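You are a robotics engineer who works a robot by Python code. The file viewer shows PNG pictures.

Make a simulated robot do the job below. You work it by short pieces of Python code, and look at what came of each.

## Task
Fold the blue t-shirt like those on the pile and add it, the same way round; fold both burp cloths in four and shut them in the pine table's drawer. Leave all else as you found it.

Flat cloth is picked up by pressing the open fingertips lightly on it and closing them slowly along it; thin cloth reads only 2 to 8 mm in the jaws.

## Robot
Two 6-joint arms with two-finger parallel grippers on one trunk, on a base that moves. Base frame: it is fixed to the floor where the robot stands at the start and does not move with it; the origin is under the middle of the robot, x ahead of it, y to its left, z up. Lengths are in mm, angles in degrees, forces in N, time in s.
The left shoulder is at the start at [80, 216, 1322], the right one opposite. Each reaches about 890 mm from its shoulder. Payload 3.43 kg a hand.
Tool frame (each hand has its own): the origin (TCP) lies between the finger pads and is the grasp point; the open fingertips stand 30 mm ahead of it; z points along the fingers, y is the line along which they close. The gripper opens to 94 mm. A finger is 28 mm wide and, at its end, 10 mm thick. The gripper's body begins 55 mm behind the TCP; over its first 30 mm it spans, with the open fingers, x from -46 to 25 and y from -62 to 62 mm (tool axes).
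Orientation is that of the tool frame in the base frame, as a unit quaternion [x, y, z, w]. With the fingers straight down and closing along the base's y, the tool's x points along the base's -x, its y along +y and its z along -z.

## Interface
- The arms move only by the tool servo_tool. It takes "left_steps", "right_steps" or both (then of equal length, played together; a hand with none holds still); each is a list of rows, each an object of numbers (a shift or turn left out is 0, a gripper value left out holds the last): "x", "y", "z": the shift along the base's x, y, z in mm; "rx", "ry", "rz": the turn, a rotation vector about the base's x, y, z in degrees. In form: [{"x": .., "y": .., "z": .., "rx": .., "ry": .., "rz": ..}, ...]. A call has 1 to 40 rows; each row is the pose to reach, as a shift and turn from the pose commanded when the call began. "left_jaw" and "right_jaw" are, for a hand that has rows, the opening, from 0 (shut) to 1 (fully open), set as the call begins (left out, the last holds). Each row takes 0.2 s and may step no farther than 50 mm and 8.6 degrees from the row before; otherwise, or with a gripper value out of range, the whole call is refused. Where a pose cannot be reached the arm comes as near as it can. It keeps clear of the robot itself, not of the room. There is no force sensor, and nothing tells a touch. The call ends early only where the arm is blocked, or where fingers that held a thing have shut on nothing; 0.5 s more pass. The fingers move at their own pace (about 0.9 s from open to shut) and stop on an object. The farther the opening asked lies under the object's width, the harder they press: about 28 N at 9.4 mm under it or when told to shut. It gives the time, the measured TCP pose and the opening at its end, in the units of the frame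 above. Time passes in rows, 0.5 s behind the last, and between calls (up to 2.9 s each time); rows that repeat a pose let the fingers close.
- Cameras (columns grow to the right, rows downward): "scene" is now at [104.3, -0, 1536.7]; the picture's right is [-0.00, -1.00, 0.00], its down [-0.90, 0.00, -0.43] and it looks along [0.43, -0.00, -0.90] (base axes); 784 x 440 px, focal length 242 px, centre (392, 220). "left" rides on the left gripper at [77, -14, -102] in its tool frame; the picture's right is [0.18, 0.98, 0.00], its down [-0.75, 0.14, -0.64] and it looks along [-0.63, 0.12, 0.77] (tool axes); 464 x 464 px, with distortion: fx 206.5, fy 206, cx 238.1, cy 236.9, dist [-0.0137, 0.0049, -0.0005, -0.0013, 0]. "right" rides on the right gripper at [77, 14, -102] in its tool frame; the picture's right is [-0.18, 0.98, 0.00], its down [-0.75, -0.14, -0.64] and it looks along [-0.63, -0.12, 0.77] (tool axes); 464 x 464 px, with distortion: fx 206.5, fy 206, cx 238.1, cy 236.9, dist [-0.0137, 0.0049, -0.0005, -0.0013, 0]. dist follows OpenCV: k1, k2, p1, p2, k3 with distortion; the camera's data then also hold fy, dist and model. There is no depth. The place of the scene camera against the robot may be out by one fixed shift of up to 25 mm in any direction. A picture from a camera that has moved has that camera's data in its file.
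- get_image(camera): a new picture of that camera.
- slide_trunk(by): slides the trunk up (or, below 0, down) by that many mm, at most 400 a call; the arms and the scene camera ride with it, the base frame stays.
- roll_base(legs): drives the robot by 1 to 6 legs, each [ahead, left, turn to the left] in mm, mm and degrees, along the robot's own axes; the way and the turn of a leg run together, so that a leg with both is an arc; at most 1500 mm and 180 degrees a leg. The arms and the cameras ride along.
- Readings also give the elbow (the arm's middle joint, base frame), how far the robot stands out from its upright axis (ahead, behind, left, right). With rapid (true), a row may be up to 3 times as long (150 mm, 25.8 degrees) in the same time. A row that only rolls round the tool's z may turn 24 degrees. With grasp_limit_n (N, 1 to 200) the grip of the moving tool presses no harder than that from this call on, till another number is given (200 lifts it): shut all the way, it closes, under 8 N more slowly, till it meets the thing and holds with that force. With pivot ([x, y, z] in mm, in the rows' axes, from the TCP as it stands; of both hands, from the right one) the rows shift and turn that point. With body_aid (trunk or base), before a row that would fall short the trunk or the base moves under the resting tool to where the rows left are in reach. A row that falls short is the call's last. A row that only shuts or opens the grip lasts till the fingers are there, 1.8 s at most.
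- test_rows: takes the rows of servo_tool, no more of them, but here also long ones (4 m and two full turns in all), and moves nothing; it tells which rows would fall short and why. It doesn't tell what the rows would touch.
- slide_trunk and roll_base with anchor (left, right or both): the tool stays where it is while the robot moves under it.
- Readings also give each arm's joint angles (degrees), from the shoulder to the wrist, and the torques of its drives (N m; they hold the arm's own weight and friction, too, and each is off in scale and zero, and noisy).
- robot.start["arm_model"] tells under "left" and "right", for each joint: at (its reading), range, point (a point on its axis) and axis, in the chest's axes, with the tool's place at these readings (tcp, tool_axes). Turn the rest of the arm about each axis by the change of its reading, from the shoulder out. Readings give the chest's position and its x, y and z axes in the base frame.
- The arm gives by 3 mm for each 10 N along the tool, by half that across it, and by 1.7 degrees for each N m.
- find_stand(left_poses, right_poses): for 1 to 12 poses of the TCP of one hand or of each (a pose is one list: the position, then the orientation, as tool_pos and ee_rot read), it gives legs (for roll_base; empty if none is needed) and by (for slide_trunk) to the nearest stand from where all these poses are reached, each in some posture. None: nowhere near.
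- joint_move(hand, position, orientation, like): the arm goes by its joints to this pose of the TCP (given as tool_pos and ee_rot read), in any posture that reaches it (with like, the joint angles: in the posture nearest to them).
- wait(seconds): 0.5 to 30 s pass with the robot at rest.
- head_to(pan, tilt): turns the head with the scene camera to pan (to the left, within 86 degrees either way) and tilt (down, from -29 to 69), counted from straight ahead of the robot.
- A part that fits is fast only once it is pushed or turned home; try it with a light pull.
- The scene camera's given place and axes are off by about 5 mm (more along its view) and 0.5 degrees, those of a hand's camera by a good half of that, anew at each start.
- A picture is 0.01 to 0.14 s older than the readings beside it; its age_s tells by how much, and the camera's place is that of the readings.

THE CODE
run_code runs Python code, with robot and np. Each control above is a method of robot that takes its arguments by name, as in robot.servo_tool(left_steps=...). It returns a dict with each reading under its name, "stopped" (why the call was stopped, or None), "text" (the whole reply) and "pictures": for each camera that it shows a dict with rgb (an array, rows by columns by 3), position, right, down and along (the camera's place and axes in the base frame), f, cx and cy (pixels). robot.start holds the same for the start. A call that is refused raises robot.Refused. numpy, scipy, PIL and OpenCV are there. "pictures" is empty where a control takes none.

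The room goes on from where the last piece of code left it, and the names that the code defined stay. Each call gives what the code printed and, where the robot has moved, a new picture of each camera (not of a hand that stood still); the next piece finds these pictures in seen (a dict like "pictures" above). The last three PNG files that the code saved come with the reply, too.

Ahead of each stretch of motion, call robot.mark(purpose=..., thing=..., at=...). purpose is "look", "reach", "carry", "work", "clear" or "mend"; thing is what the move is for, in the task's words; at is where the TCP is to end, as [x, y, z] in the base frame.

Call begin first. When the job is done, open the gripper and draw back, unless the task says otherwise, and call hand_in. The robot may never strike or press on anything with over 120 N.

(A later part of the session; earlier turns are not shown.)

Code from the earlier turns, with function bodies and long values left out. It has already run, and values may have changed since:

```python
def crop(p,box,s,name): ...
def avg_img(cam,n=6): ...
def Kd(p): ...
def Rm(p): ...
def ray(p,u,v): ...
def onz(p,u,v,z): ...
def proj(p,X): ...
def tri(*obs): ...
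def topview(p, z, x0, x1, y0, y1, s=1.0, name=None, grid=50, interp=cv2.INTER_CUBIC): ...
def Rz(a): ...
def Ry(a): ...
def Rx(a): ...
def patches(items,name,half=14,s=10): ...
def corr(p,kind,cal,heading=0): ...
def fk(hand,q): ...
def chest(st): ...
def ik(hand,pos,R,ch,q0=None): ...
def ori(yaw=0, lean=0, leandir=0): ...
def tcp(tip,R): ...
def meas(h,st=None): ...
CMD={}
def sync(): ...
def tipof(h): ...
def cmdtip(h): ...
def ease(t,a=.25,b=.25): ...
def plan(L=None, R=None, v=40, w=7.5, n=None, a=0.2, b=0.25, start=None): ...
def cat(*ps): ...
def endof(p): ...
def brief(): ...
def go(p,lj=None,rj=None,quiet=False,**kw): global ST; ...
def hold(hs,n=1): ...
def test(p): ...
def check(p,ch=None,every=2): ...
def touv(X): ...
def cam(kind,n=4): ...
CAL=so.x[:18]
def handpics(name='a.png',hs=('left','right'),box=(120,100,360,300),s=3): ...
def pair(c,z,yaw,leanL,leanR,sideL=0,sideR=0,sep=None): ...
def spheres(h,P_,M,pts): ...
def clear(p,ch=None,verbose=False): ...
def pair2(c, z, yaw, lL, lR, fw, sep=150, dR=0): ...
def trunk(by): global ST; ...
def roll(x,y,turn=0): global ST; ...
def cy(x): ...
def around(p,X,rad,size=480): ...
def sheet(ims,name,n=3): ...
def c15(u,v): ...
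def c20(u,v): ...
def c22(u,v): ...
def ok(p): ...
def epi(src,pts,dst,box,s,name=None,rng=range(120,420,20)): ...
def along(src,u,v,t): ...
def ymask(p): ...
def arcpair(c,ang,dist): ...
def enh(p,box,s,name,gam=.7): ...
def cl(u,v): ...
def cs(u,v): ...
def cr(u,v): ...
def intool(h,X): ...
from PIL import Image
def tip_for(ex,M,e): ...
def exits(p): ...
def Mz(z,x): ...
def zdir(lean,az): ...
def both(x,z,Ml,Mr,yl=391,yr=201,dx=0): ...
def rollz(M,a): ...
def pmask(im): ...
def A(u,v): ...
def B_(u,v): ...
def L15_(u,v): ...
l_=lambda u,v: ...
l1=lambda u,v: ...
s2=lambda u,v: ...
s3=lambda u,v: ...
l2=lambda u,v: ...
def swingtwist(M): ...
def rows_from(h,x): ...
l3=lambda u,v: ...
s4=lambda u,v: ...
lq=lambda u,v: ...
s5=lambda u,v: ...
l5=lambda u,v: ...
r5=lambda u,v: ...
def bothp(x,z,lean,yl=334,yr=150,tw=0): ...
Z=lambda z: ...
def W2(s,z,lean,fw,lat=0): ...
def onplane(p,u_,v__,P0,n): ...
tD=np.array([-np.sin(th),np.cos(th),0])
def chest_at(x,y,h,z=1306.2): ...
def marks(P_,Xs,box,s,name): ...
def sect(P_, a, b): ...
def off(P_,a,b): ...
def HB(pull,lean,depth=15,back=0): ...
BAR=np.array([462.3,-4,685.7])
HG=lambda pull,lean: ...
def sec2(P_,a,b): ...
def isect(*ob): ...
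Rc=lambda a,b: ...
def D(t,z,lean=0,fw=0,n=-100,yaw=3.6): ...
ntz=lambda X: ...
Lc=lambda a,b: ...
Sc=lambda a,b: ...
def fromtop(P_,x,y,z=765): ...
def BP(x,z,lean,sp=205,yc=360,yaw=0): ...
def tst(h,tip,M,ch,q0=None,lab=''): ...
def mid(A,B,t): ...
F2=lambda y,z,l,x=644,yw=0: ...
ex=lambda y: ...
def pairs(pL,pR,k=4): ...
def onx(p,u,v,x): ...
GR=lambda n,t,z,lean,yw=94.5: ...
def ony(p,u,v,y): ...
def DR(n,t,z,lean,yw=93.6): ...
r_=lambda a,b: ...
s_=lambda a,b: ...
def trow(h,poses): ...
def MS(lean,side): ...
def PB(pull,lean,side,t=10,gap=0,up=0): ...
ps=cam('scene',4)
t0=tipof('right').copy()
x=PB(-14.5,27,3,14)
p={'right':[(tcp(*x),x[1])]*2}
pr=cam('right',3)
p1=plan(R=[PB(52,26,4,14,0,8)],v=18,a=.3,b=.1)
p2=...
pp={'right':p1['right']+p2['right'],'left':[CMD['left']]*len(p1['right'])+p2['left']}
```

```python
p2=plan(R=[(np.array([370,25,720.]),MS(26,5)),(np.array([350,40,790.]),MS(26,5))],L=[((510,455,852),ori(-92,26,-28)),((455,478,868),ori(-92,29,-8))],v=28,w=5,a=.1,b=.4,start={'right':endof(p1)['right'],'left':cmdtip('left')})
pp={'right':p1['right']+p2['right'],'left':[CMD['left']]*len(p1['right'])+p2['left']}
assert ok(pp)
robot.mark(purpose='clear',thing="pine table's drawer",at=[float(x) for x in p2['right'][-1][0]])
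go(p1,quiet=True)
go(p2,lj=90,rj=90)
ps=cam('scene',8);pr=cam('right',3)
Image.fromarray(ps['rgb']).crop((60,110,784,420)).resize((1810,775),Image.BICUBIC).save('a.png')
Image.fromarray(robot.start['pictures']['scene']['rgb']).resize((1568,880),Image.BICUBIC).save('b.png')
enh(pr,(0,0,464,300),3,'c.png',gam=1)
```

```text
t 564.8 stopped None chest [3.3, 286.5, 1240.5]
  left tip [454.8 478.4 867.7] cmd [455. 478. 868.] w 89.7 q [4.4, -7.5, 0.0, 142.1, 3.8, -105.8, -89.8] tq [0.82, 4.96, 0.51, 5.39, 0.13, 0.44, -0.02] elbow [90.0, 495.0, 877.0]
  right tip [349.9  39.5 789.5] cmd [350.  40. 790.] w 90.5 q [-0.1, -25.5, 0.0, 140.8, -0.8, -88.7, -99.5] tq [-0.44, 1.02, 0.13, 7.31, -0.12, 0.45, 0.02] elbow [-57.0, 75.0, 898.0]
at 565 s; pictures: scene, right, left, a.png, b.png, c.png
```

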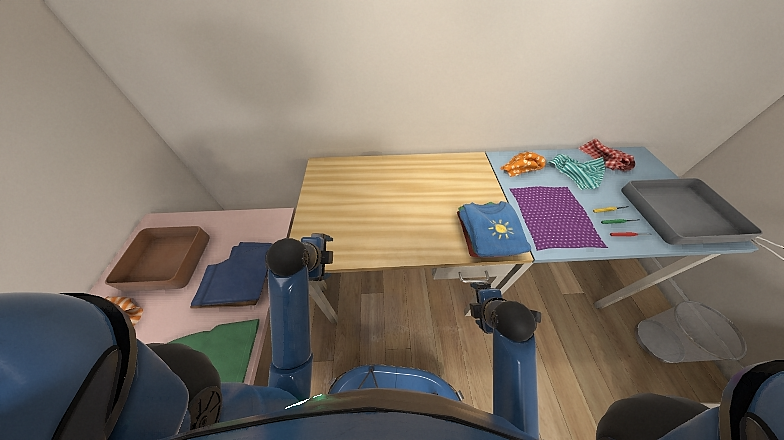

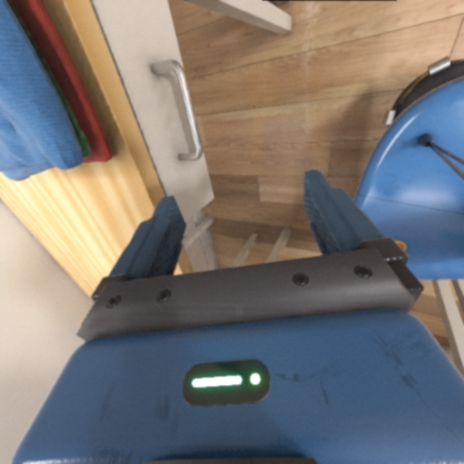

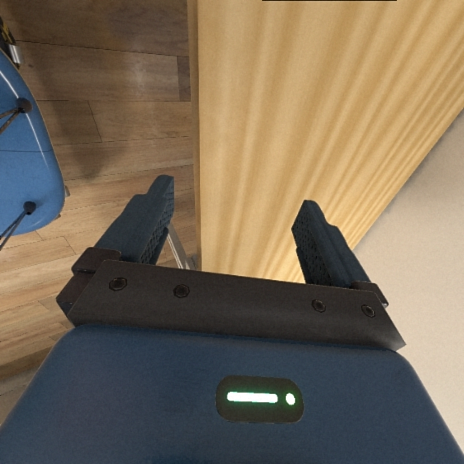

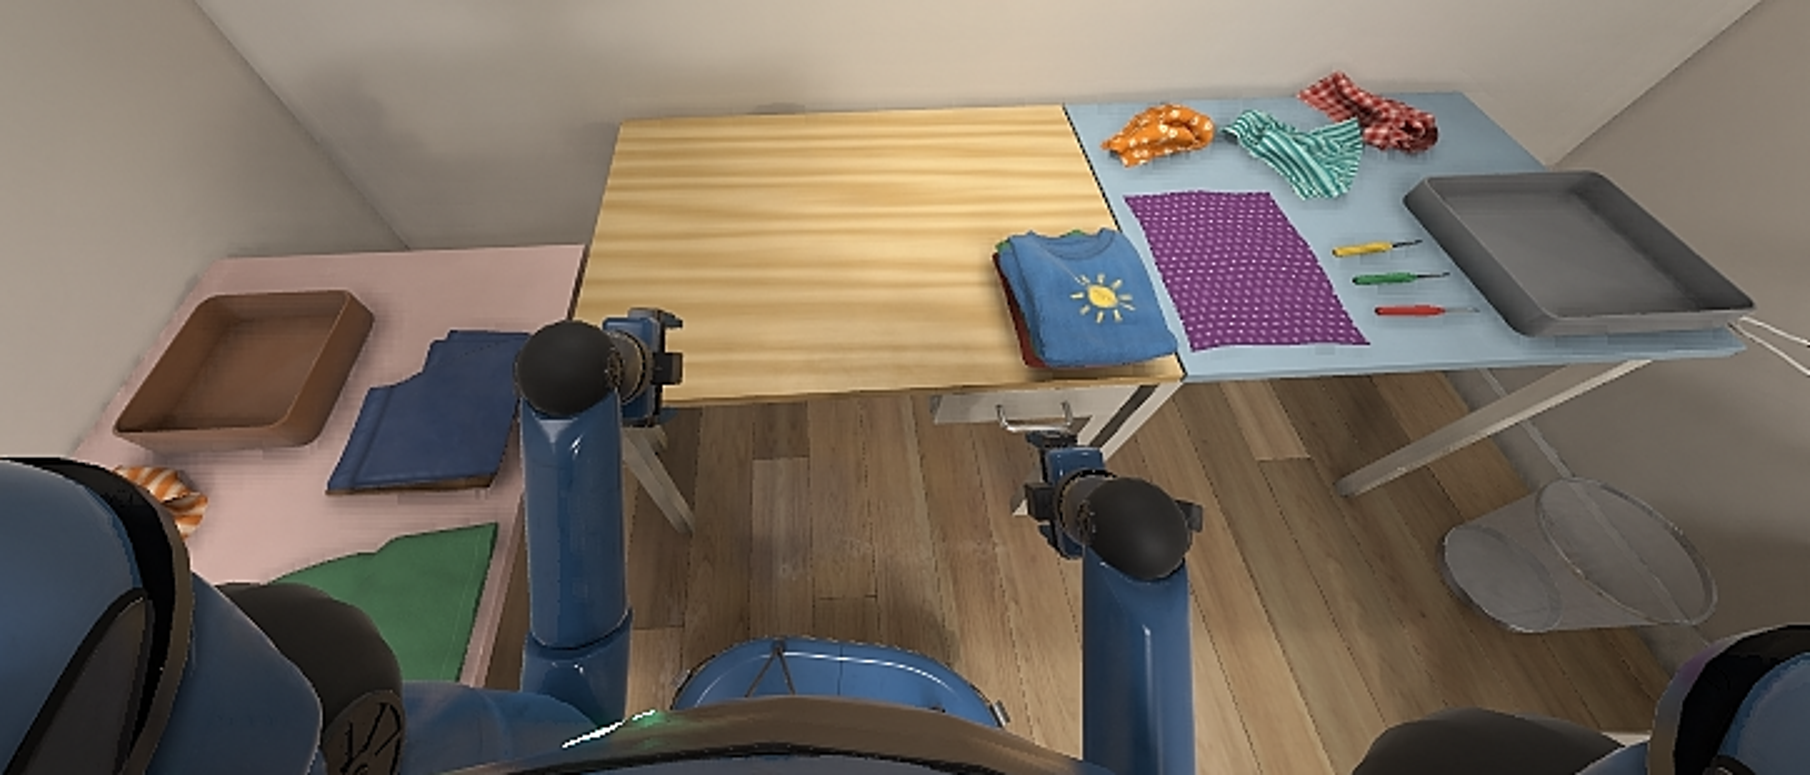

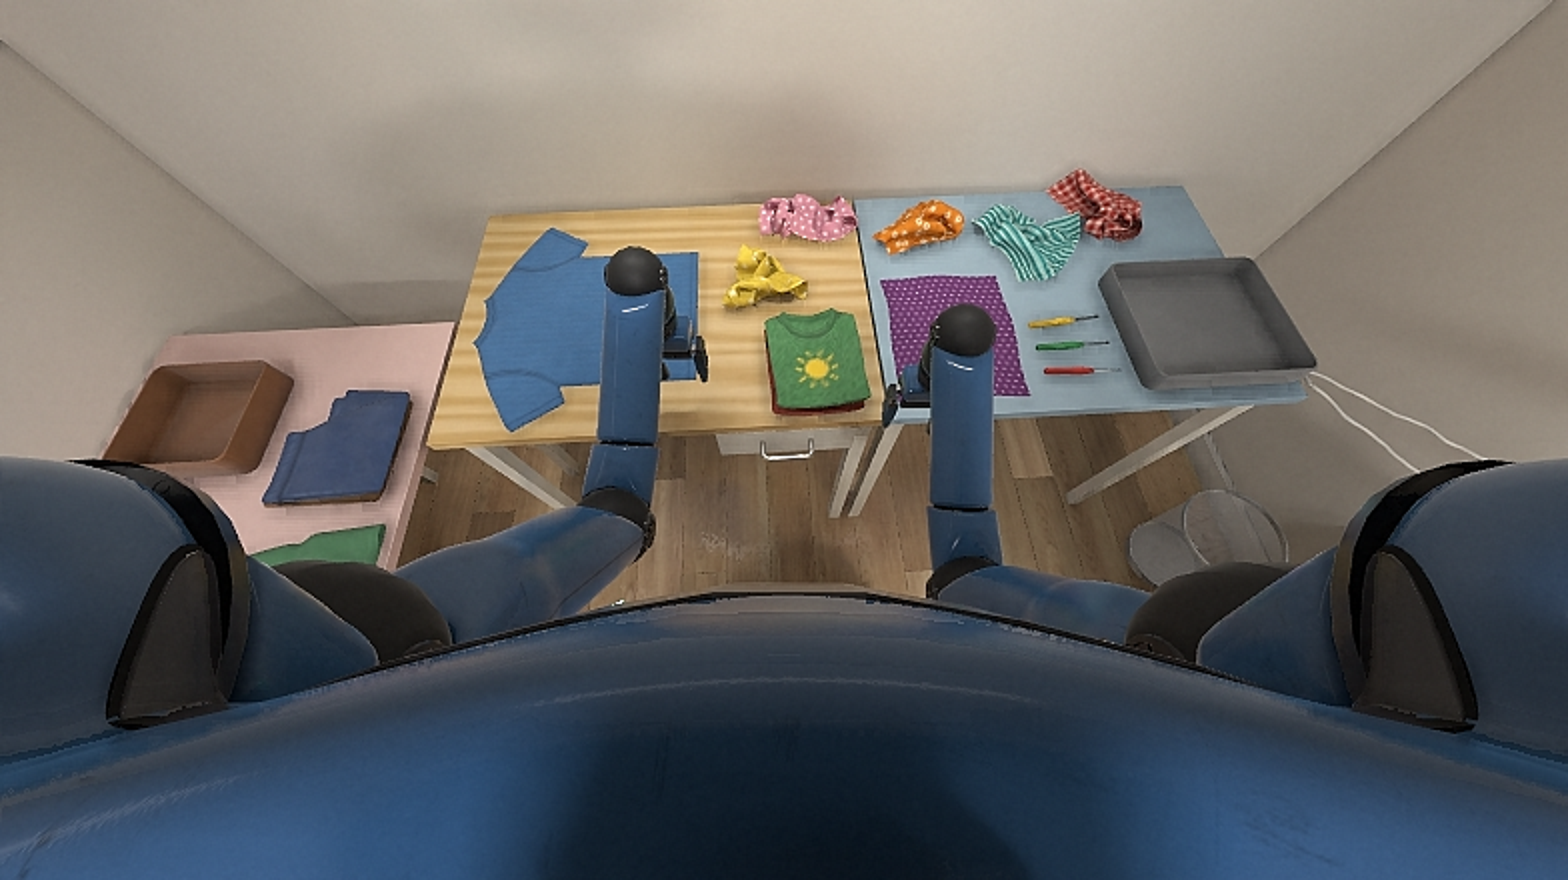

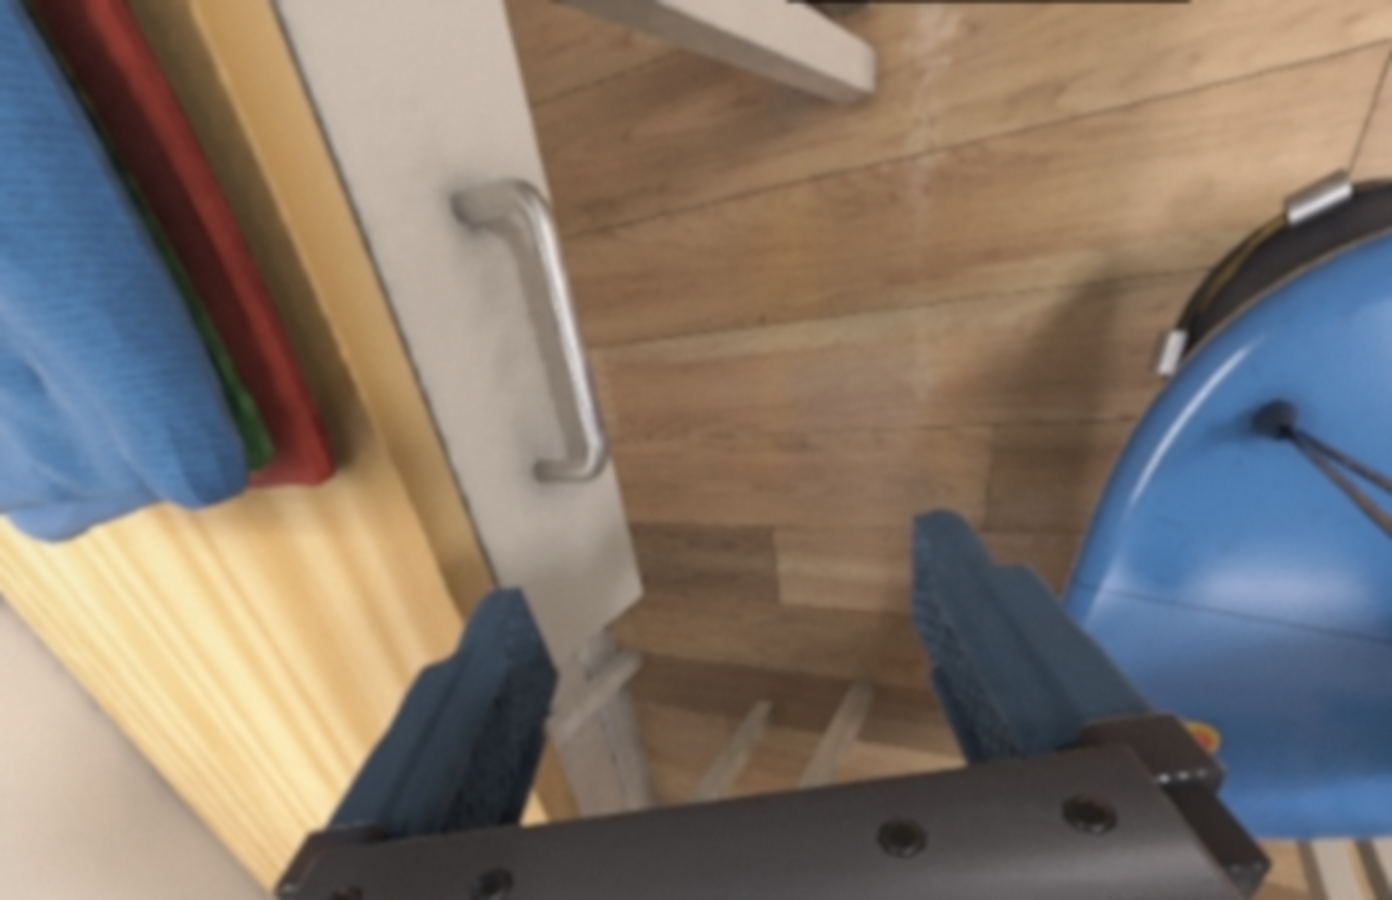

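```python
p0=dict(robot.start['pictures']['scene'])
try: p0=corr(p0,'scene',CAL,0.0)
except Exception as e: print('nocorr',e)
topview(p0,765,200,1150,-1200,1150,.7,'a.png',grid=100);topview(ps,765,200,1150,-1200,1150,.7,'b.png',grid=100)
for uv in[(184,88),(190,115),(196,140)]: print('bar',ntz(onz(pr,*uv,685.7)))
print('shut',ntz(BAR))
```

```text
bar [-33.5 -26.5 685.7]
bar [-32.6  -0.6 685.7]
bar [-32.4  26.7 685.7]
shut [-32.6  -2.  685.7]
at 565 s; pictures: a.png, b.png
```

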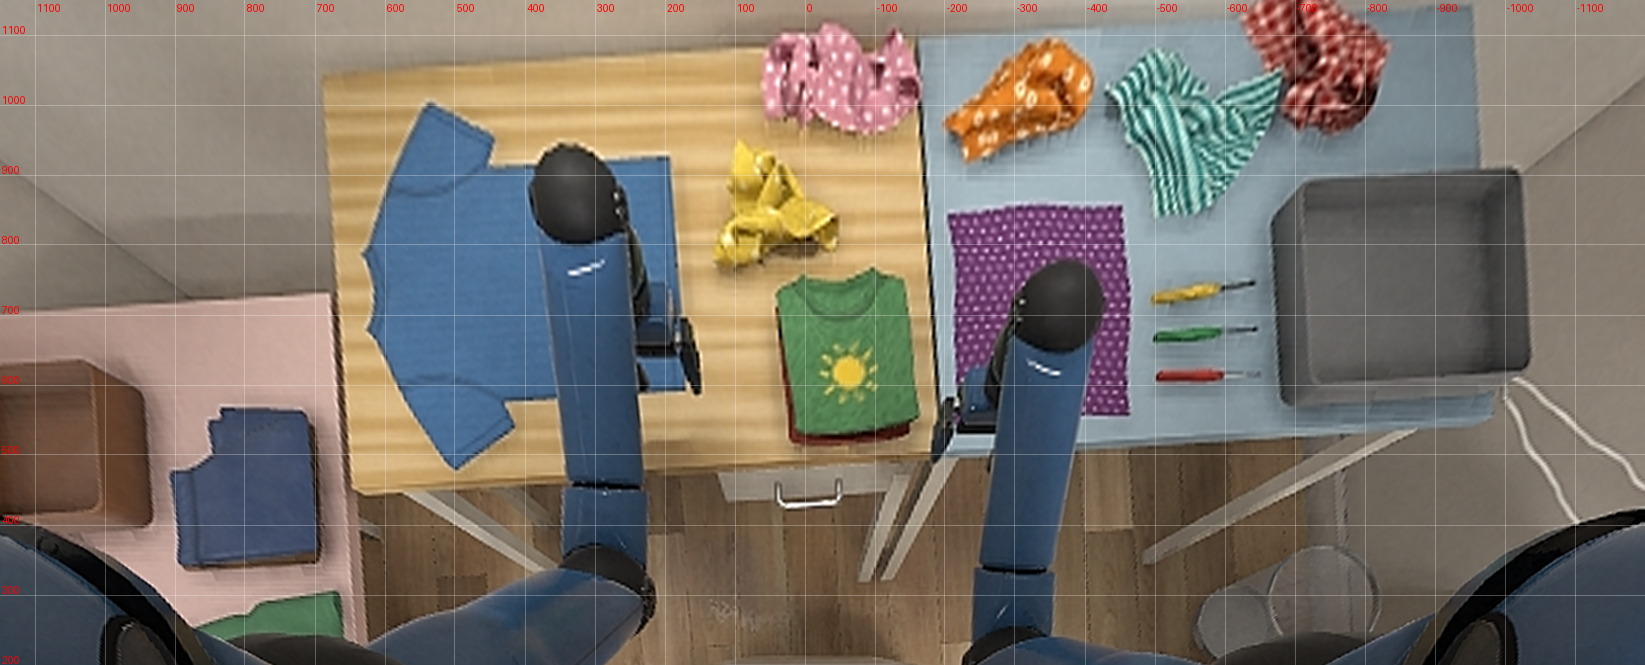

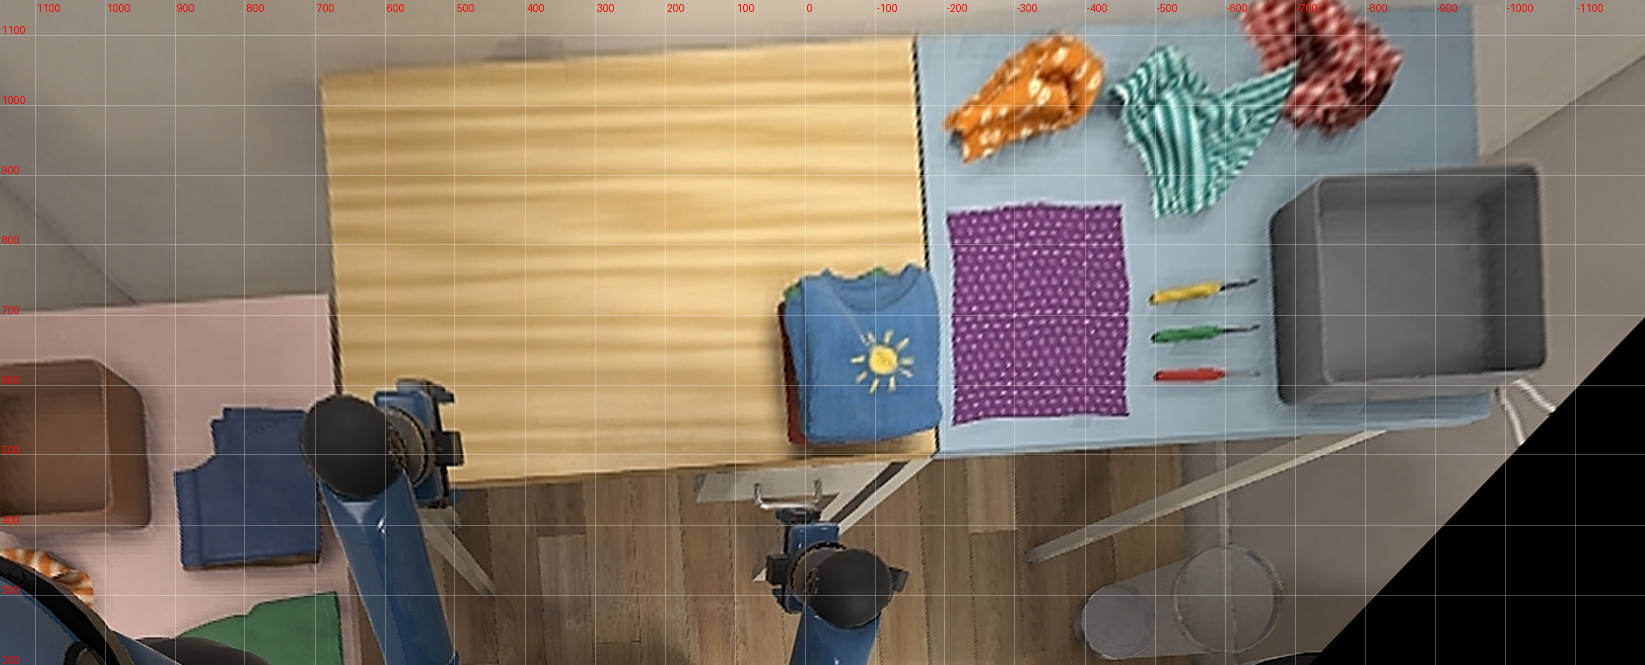

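Request:
hand_in()

```text
Handed in.
```

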